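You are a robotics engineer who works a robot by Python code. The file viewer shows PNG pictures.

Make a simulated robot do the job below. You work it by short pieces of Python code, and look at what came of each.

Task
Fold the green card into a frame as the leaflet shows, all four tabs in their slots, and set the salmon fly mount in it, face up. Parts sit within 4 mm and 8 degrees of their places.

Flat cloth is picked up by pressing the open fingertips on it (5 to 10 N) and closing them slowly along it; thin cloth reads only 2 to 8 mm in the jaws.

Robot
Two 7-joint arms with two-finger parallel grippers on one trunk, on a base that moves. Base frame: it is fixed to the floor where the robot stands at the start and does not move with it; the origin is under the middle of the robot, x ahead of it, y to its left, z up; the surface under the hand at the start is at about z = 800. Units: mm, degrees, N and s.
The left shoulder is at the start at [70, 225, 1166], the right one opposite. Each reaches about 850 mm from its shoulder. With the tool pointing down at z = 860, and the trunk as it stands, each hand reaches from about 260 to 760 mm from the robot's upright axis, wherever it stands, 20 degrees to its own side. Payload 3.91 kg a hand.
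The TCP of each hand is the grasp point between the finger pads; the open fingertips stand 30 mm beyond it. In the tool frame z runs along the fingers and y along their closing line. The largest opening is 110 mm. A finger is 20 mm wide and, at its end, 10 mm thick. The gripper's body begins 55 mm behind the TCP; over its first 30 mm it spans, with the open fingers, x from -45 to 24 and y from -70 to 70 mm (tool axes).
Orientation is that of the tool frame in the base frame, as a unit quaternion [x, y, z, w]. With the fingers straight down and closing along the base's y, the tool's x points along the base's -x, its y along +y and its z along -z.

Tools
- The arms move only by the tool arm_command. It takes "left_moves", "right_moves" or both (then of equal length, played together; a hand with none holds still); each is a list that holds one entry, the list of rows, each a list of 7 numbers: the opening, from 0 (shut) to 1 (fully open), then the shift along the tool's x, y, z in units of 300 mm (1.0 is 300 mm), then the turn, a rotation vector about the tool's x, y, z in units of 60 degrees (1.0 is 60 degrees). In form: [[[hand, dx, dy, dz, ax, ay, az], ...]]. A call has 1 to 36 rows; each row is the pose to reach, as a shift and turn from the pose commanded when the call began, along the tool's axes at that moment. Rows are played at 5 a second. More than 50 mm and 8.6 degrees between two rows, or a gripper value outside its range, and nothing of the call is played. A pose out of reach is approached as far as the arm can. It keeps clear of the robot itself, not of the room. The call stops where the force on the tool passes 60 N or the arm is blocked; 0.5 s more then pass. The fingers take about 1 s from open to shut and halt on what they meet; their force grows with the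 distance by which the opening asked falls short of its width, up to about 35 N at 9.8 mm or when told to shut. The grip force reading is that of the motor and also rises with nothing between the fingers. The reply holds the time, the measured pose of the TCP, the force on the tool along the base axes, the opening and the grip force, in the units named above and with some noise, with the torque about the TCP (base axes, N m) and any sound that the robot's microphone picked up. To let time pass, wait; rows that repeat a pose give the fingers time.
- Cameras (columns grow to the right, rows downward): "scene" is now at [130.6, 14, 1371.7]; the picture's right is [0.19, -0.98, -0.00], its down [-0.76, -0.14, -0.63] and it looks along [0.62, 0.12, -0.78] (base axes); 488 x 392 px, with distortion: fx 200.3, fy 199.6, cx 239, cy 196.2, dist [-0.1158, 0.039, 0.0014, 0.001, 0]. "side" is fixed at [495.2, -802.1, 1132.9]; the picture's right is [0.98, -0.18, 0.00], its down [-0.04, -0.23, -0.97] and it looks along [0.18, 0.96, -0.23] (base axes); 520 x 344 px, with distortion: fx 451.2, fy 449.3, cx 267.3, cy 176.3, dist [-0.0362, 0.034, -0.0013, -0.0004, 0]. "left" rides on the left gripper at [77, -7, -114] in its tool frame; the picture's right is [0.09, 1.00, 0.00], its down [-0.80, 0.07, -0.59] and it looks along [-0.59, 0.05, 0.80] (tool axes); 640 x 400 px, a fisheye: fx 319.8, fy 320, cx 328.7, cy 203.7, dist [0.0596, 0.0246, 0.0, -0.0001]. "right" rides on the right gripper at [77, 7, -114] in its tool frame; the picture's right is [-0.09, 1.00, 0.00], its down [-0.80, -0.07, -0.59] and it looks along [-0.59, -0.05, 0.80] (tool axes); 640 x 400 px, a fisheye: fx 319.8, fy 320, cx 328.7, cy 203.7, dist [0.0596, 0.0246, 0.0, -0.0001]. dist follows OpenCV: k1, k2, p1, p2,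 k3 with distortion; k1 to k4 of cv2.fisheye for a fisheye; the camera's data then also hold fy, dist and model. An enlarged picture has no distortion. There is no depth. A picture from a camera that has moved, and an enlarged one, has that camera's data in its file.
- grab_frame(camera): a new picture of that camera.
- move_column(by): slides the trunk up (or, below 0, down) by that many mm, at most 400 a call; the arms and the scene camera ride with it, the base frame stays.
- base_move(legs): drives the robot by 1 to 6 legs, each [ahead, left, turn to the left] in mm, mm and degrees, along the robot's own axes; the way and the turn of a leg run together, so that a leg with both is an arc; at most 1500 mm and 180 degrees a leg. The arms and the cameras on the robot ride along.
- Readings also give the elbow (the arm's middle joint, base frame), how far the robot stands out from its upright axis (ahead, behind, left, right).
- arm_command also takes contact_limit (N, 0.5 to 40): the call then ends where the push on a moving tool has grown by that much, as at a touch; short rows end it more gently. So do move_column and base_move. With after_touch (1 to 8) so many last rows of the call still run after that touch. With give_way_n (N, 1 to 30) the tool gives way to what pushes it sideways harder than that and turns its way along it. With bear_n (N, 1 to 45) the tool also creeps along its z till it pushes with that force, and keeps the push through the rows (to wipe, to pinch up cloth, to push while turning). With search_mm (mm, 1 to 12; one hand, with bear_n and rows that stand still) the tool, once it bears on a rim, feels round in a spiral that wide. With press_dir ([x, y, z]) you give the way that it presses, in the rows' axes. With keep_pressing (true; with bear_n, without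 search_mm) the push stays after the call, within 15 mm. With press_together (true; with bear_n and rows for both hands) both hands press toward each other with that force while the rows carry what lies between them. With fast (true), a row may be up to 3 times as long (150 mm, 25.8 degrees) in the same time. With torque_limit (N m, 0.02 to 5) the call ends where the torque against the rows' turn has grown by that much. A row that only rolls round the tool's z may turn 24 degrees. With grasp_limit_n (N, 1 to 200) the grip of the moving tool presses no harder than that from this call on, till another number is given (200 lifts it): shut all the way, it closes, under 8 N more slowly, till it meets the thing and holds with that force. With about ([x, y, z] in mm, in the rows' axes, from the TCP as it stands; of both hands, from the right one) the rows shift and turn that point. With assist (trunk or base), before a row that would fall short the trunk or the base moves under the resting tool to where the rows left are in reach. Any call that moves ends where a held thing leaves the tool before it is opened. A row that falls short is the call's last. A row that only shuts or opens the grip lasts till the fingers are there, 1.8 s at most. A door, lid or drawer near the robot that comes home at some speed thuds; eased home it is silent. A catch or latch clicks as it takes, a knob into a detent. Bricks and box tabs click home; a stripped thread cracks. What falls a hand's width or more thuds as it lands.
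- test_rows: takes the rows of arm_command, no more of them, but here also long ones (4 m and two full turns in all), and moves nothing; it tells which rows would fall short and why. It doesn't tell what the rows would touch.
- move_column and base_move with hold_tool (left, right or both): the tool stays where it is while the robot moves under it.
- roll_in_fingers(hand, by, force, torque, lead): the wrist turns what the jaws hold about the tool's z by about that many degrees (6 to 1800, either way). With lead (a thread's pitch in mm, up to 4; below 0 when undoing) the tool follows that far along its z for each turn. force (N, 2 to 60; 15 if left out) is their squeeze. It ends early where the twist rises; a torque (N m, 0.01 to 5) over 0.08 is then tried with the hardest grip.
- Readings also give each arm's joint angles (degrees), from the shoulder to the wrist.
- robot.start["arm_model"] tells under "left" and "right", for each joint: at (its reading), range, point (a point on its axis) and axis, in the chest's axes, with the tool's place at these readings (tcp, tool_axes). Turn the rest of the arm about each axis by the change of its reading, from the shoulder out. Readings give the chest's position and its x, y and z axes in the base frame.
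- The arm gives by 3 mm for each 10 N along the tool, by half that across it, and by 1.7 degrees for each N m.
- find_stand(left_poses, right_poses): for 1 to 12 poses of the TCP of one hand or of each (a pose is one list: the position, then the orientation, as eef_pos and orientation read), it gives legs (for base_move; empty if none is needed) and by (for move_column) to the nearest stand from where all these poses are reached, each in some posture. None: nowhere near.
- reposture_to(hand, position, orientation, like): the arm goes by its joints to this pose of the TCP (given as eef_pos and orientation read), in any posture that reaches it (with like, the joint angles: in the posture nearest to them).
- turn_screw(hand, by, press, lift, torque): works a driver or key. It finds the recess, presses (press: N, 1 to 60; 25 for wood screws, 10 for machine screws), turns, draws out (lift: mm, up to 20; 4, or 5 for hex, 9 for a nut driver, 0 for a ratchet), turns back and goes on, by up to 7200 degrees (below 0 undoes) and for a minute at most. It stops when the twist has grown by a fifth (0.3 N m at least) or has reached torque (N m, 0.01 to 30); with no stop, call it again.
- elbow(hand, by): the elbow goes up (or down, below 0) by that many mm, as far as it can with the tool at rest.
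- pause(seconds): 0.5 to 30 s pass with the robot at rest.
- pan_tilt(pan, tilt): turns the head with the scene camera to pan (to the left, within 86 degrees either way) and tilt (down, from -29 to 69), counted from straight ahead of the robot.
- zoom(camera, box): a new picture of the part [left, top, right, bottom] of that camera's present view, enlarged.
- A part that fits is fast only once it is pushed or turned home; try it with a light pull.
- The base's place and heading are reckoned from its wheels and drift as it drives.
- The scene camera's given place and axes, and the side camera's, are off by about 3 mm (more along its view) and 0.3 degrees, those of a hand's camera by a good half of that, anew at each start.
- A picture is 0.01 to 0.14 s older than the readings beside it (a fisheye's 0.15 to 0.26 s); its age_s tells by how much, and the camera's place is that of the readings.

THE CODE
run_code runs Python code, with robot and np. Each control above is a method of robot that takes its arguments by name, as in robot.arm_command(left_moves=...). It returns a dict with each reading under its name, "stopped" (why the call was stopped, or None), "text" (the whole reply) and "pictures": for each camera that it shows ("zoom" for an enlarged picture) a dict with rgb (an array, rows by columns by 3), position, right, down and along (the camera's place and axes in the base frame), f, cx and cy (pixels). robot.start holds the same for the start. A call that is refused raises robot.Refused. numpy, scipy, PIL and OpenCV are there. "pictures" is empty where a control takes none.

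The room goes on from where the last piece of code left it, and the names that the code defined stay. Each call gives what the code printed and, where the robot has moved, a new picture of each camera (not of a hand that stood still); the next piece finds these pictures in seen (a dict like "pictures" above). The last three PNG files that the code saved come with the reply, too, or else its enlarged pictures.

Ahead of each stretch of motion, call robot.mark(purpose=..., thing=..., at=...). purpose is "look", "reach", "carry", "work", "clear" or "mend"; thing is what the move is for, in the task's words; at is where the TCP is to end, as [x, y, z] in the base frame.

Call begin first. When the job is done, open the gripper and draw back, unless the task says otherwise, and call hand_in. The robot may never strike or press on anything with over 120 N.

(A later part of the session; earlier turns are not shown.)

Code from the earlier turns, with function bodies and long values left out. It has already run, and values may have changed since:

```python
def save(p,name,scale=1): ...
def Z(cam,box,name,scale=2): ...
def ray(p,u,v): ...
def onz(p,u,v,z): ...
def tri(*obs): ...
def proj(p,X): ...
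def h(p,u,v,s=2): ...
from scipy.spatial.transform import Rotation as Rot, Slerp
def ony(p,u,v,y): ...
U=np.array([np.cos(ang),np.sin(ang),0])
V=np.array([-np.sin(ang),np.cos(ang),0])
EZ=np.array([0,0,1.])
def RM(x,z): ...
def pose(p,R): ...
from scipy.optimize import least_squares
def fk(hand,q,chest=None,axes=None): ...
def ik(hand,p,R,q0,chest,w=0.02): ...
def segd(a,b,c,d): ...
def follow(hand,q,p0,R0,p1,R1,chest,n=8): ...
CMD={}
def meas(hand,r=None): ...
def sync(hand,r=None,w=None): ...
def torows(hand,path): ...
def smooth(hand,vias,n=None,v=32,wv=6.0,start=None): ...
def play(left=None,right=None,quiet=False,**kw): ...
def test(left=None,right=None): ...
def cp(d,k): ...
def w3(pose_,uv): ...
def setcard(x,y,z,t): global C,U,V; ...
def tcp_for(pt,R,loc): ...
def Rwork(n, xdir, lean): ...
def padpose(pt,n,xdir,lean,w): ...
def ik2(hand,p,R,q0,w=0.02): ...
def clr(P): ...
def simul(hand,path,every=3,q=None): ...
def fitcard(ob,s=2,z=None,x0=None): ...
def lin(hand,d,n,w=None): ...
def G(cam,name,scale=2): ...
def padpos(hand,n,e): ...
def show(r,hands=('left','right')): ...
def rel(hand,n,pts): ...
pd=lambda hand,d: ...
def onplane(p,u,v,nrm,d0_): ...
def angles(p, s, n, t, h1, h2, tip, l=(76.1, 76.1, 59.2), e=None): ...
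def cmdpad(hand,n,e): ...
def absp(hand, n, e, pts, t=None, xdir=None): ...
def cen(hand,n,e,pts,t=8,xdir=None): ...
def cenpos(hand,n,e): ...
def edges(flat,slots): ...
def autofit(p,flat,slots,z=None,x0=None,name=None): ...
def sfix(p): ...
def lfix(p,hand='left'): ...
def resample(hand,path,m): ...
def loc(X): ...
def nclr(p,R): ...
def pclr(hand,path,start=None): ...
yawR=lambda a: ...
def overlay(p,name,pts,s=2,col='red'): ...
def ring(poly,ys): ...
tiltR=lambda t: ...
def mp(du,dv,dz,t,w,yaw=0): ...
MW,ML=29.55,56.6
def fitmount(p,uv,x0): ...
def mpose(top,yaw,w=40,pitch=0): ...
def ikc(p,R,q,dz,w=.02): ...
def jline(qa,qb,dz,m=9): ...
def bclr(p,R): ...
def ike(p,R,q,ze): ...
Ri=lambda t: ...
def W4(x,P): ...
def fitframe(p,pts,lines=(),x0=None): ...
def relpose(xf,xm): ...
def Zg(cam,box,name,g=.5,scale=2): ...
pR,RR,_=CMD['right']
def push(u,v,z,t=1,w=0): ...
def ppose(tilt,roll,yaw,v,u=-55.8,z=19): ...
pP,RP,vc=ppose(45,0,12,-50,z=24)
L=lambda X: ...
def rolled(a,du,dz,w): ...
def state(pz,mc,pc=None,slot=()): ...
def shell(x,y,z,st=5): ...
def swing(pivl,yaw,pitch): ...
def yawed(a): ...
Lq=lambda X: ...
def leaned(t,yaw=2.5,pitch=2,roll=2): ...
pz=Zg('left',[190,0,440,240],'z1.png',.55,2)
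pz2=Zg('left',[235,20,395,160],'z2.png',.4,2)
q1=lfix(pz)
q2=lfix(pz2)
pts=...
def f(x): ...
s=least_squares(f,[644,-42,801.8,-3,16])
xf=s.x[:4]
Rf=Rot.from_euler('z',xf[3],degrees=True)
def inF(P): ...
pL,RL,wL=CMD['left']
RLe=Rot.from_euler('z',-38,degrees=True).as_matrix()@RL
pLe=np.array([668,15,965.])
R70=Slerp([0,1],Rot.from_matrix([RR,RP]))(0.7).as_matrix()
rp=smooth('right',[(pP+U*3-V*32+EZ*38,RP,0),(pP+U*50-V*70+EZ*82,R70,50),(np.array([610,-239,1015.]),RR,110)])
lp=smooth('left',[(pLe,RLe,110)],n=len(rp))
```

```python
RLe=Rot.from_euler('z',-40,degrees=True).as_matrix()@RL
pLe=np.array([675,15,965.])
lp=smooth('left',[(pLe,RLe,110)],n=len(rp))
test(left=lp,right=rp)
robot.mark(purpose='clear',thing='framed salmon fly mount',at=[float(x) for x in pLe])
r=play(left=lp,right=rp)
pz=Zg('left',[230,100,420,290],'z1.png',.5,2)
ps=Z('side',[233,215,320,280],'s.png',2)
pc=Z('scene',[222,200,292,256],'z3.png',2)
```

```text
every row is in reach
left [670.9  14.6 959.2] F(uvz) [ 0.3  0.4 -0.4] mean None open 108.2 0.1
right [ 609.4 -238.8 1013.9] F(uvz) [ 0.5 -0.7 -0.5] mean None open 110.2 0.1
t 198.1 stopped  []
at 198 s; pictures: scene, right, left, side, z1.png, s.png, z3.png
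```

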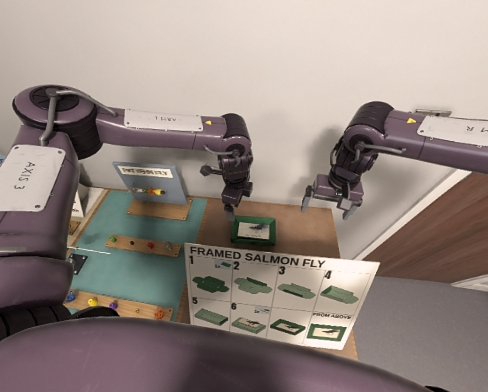

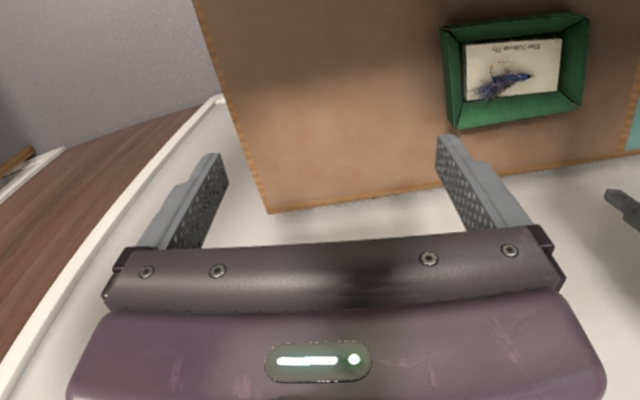

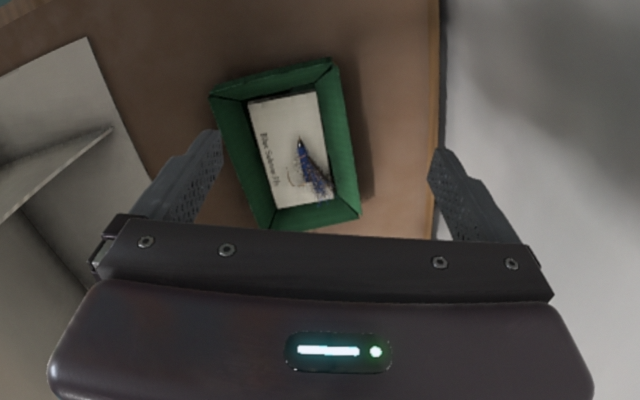

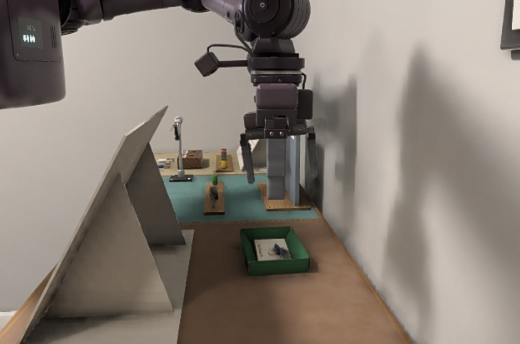

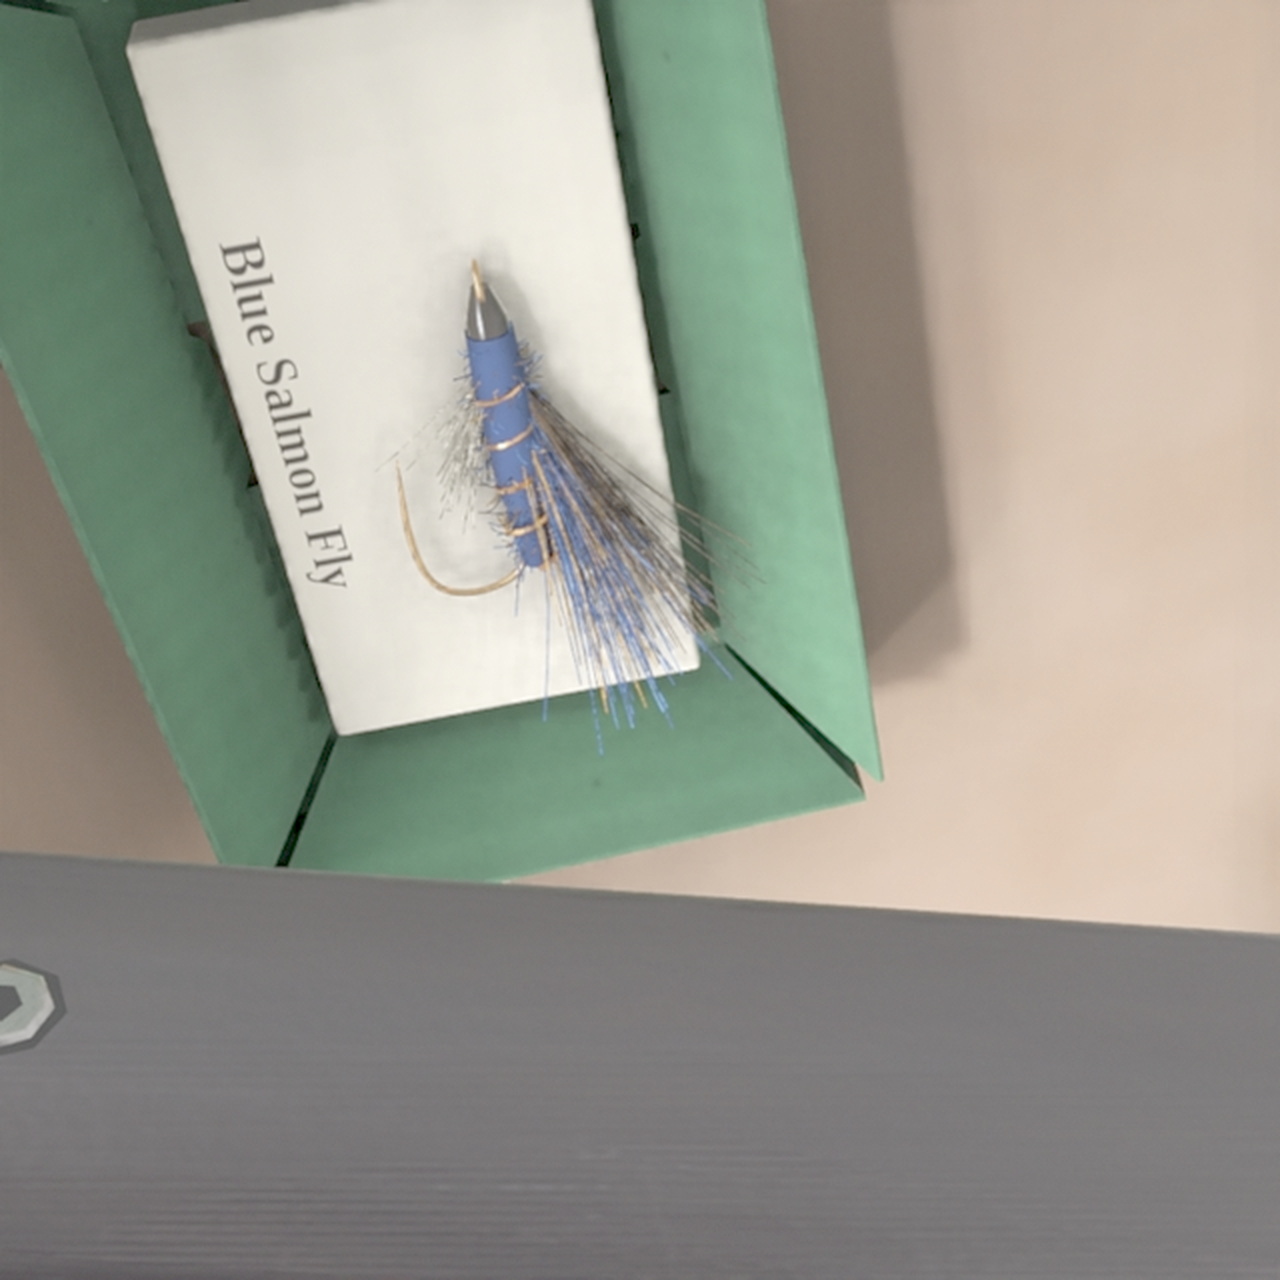

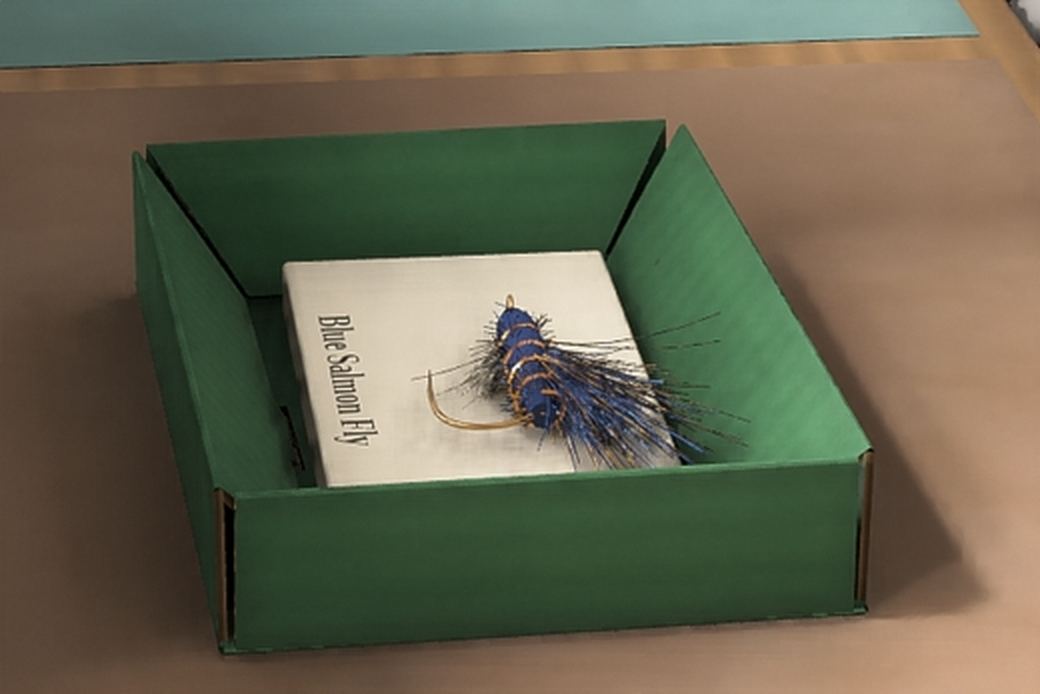

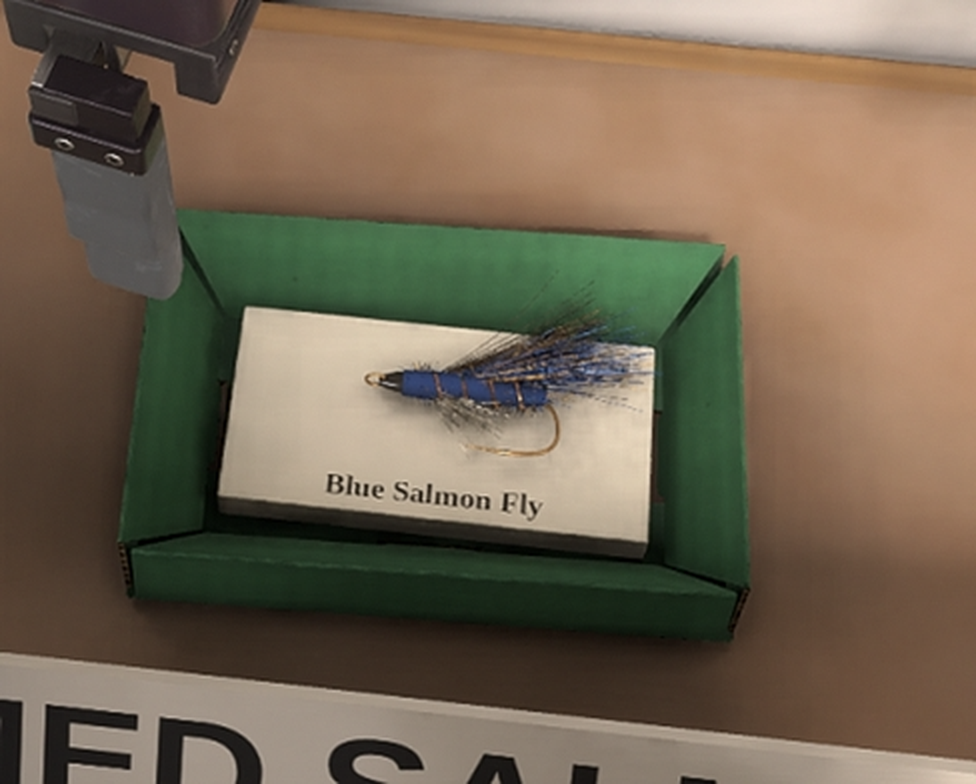

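```python
pa=Zg('left',[285,75,375,175],'z1.png',.4,2)
pb=Zg('right',[435,0,600,140],'z2.png',.45,2)
pc2=Z('scene',[180,238,385,352],'z3.png',3)
```

```text
at 198 s; pictures: z1.png, z2.png, z3.png
```

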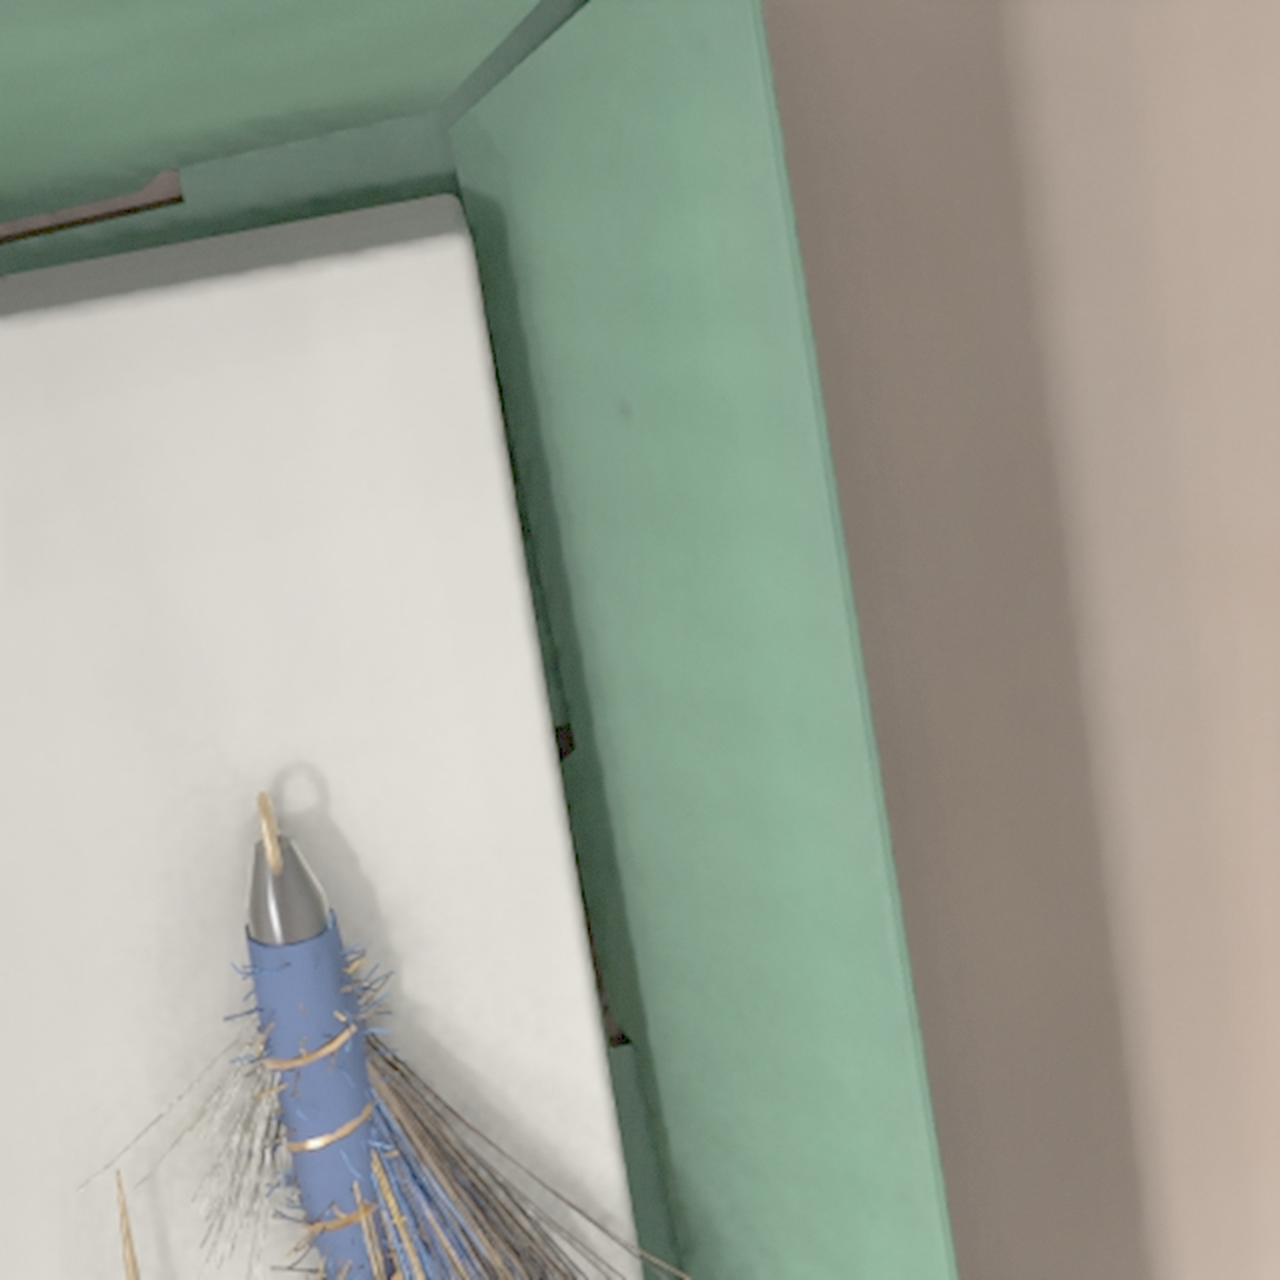

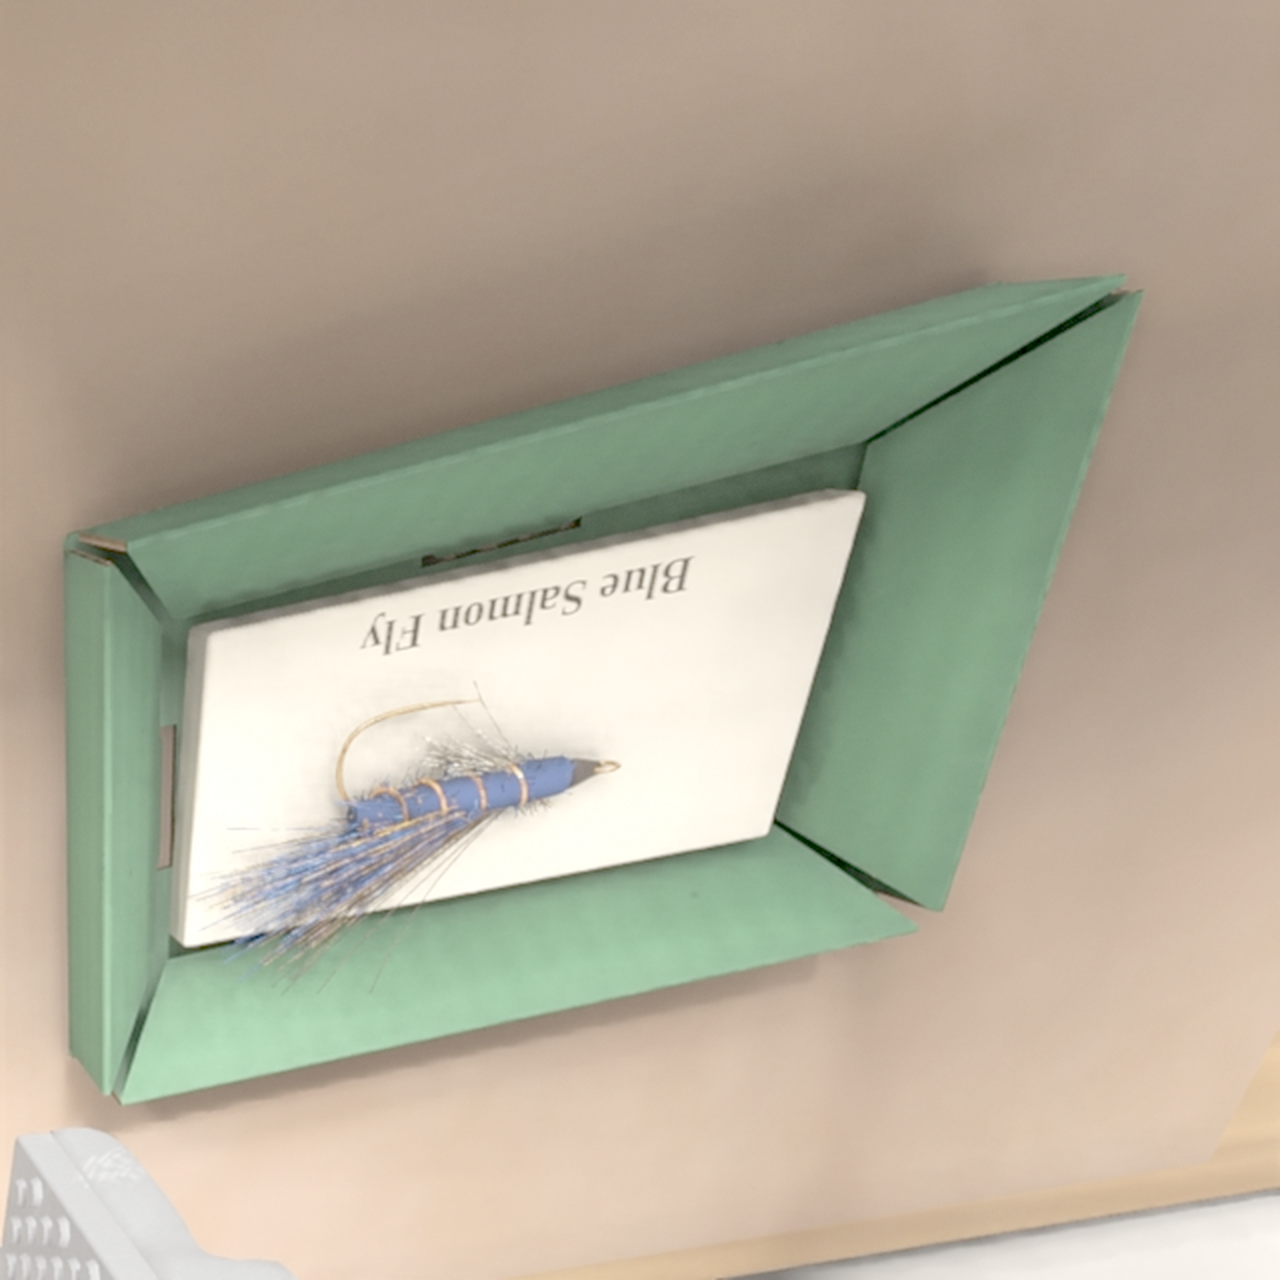

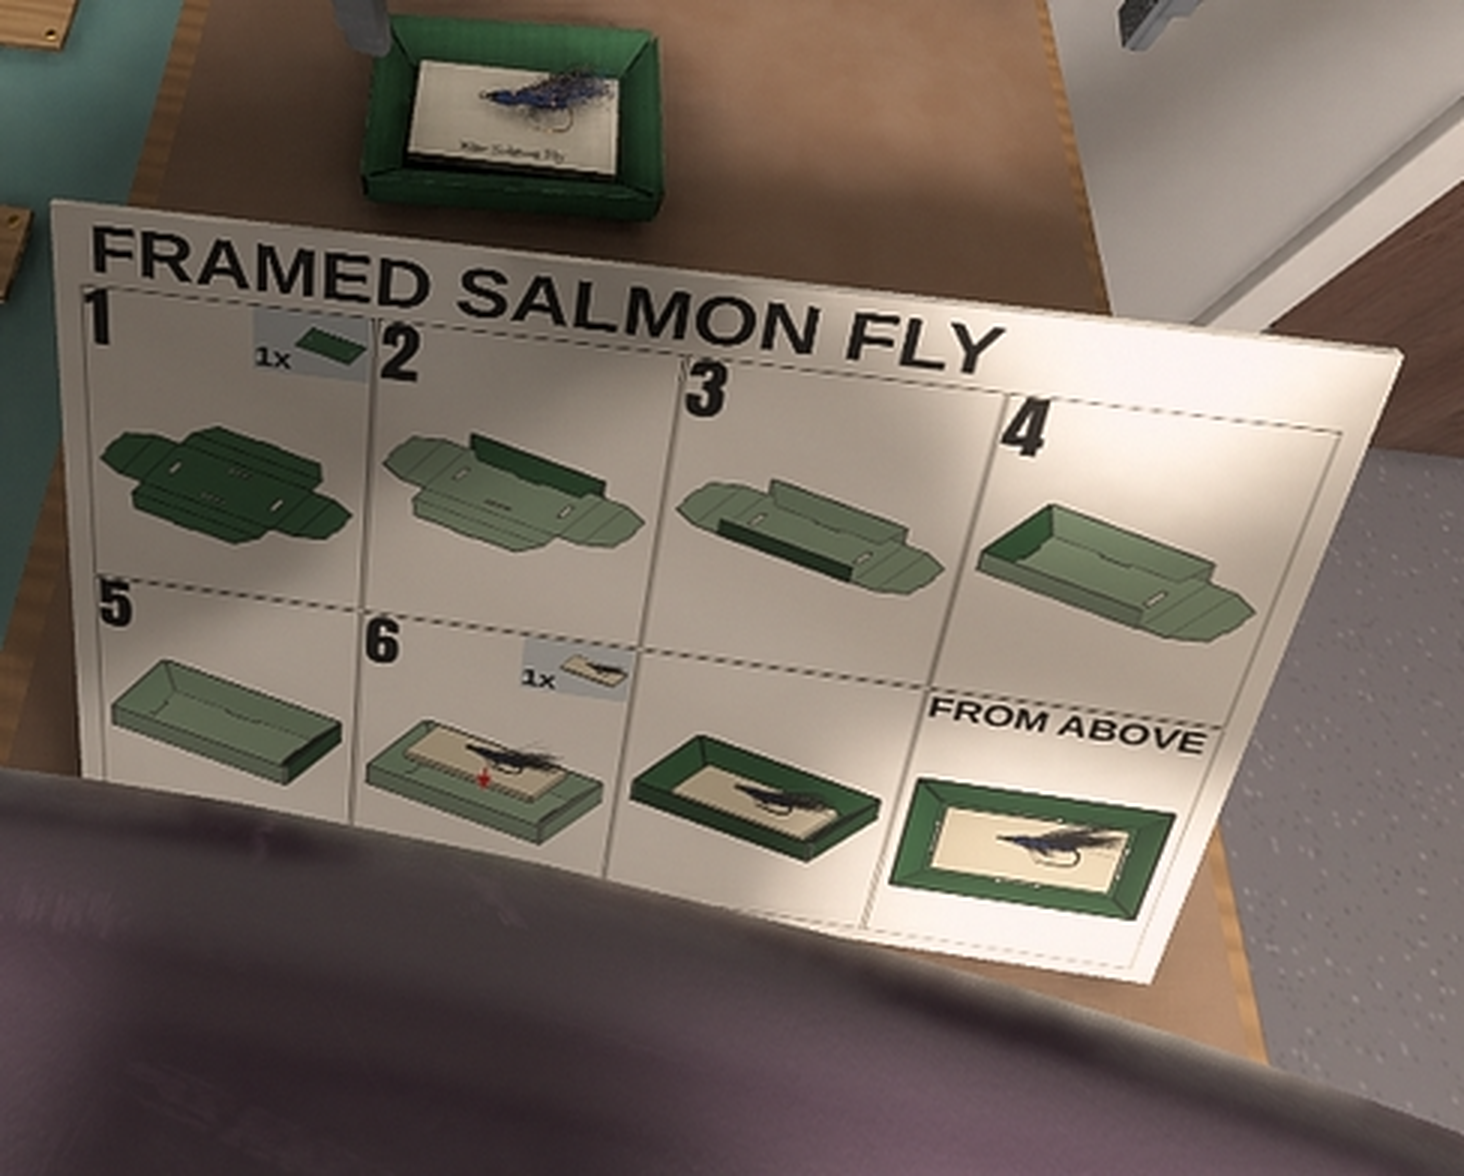

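```python
r=robot.pause(seconds=3); print([l for l in r['text'].split('\n') if 'heard' in l or 'time' in l])
ps2=Z('side',[233,215,320,280],'s.png',2)
import cv2
g=lambda p:cv2.cvtColor(p['rgb'],cv2.COLOR_RGB2GRAY)
fl=cv2.calcOpticalFlowFarneback(g(ps),g(ps2),None,.5,3,21,3,5,1.2,0)
for n,(u,v) in dict(farR=(434,227),farL=(342,64),nearR=(110,246),nearL=(68,78),left=(330,62),right=(270,238),mount=(300,127)).items(): print(n,fl[v,u].round(2).tolist())
qb=lfix(pb,'right')
xf2=fitframe(qb,[((423,567),(-30.8,-14,0)),((582,526),(-30.8,14,0)),((176,725),(-14,-57.8,0)),((172,868),(14,-57.8,0)),((1126,273),(-52.3,76,26)),((128,545),(-52.3,-76,26)),((919,930),(52.3,76,26)),((123,1106),(52.3,-76,26))],x0=xf)
xm2=fitmount(qb,[(867,492),(768,835),(183,948),(208,633)],np.r_[xf[:2],xf[2]+8.5,0,0,-4.5])
relpose(xf2,xm2)
```

```text
['time: 201.1']
farR [0.019999999552965164, 0.009999999776482582]
farL [0.0, -0.019999999552965164]
nearR [-0.009999999776482582, 0.009999999776482582]
nearL [0.009999999776482582, 0.019999999552965164]
left [-0.0, -0.009999999776482582]
right [0.0, -0.0]
mount [-0.0, -0.0]
frame [643.47, -43.44, 802.04, -2.04] res [-1.3  0.5 -0.7 -0.   0.1  0.   0.2  0.   0.4 -0.2  0.6 -0.6  0.   0.3  0.7  0.1]
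mount [644.25, -44.13, 811.3, 0.07, -0.19, -4.58] res [ 0.1 -0.3 -0.2  0.3  0.4 -0.2 -0.2  0.1]
mount top in frame [ 0.8 -0.7  9.3] angles [ 0.1 -0.2 -2.5]
at 201 s; pictures: scene, side, s.png
```

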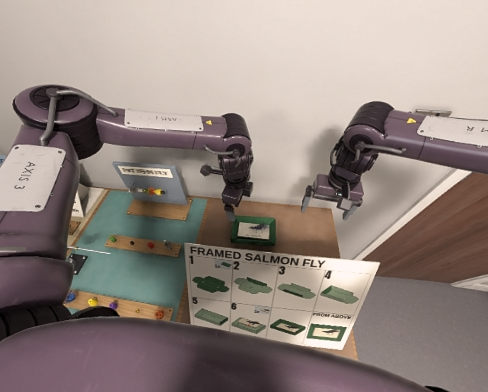

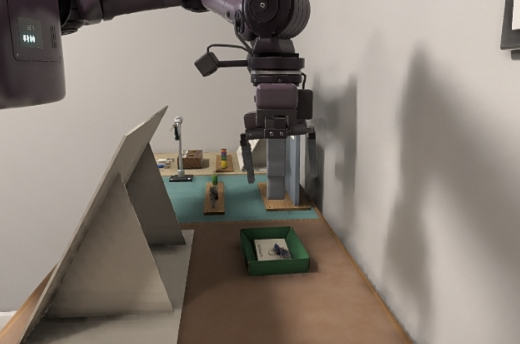

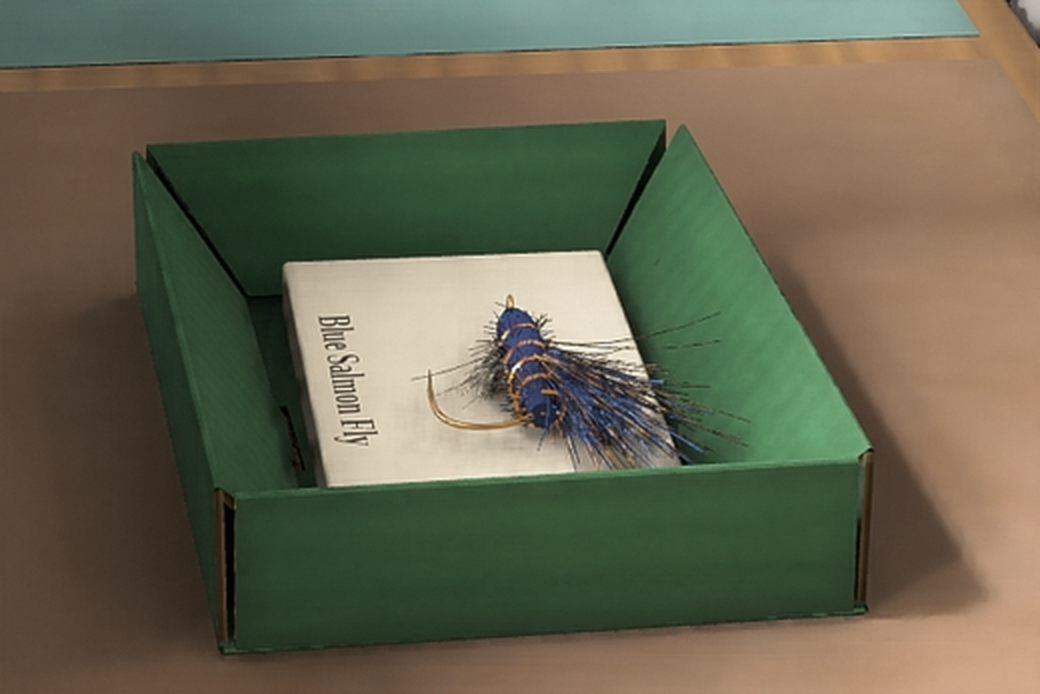

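Request:
hand_in()

```text
Handed in.
```

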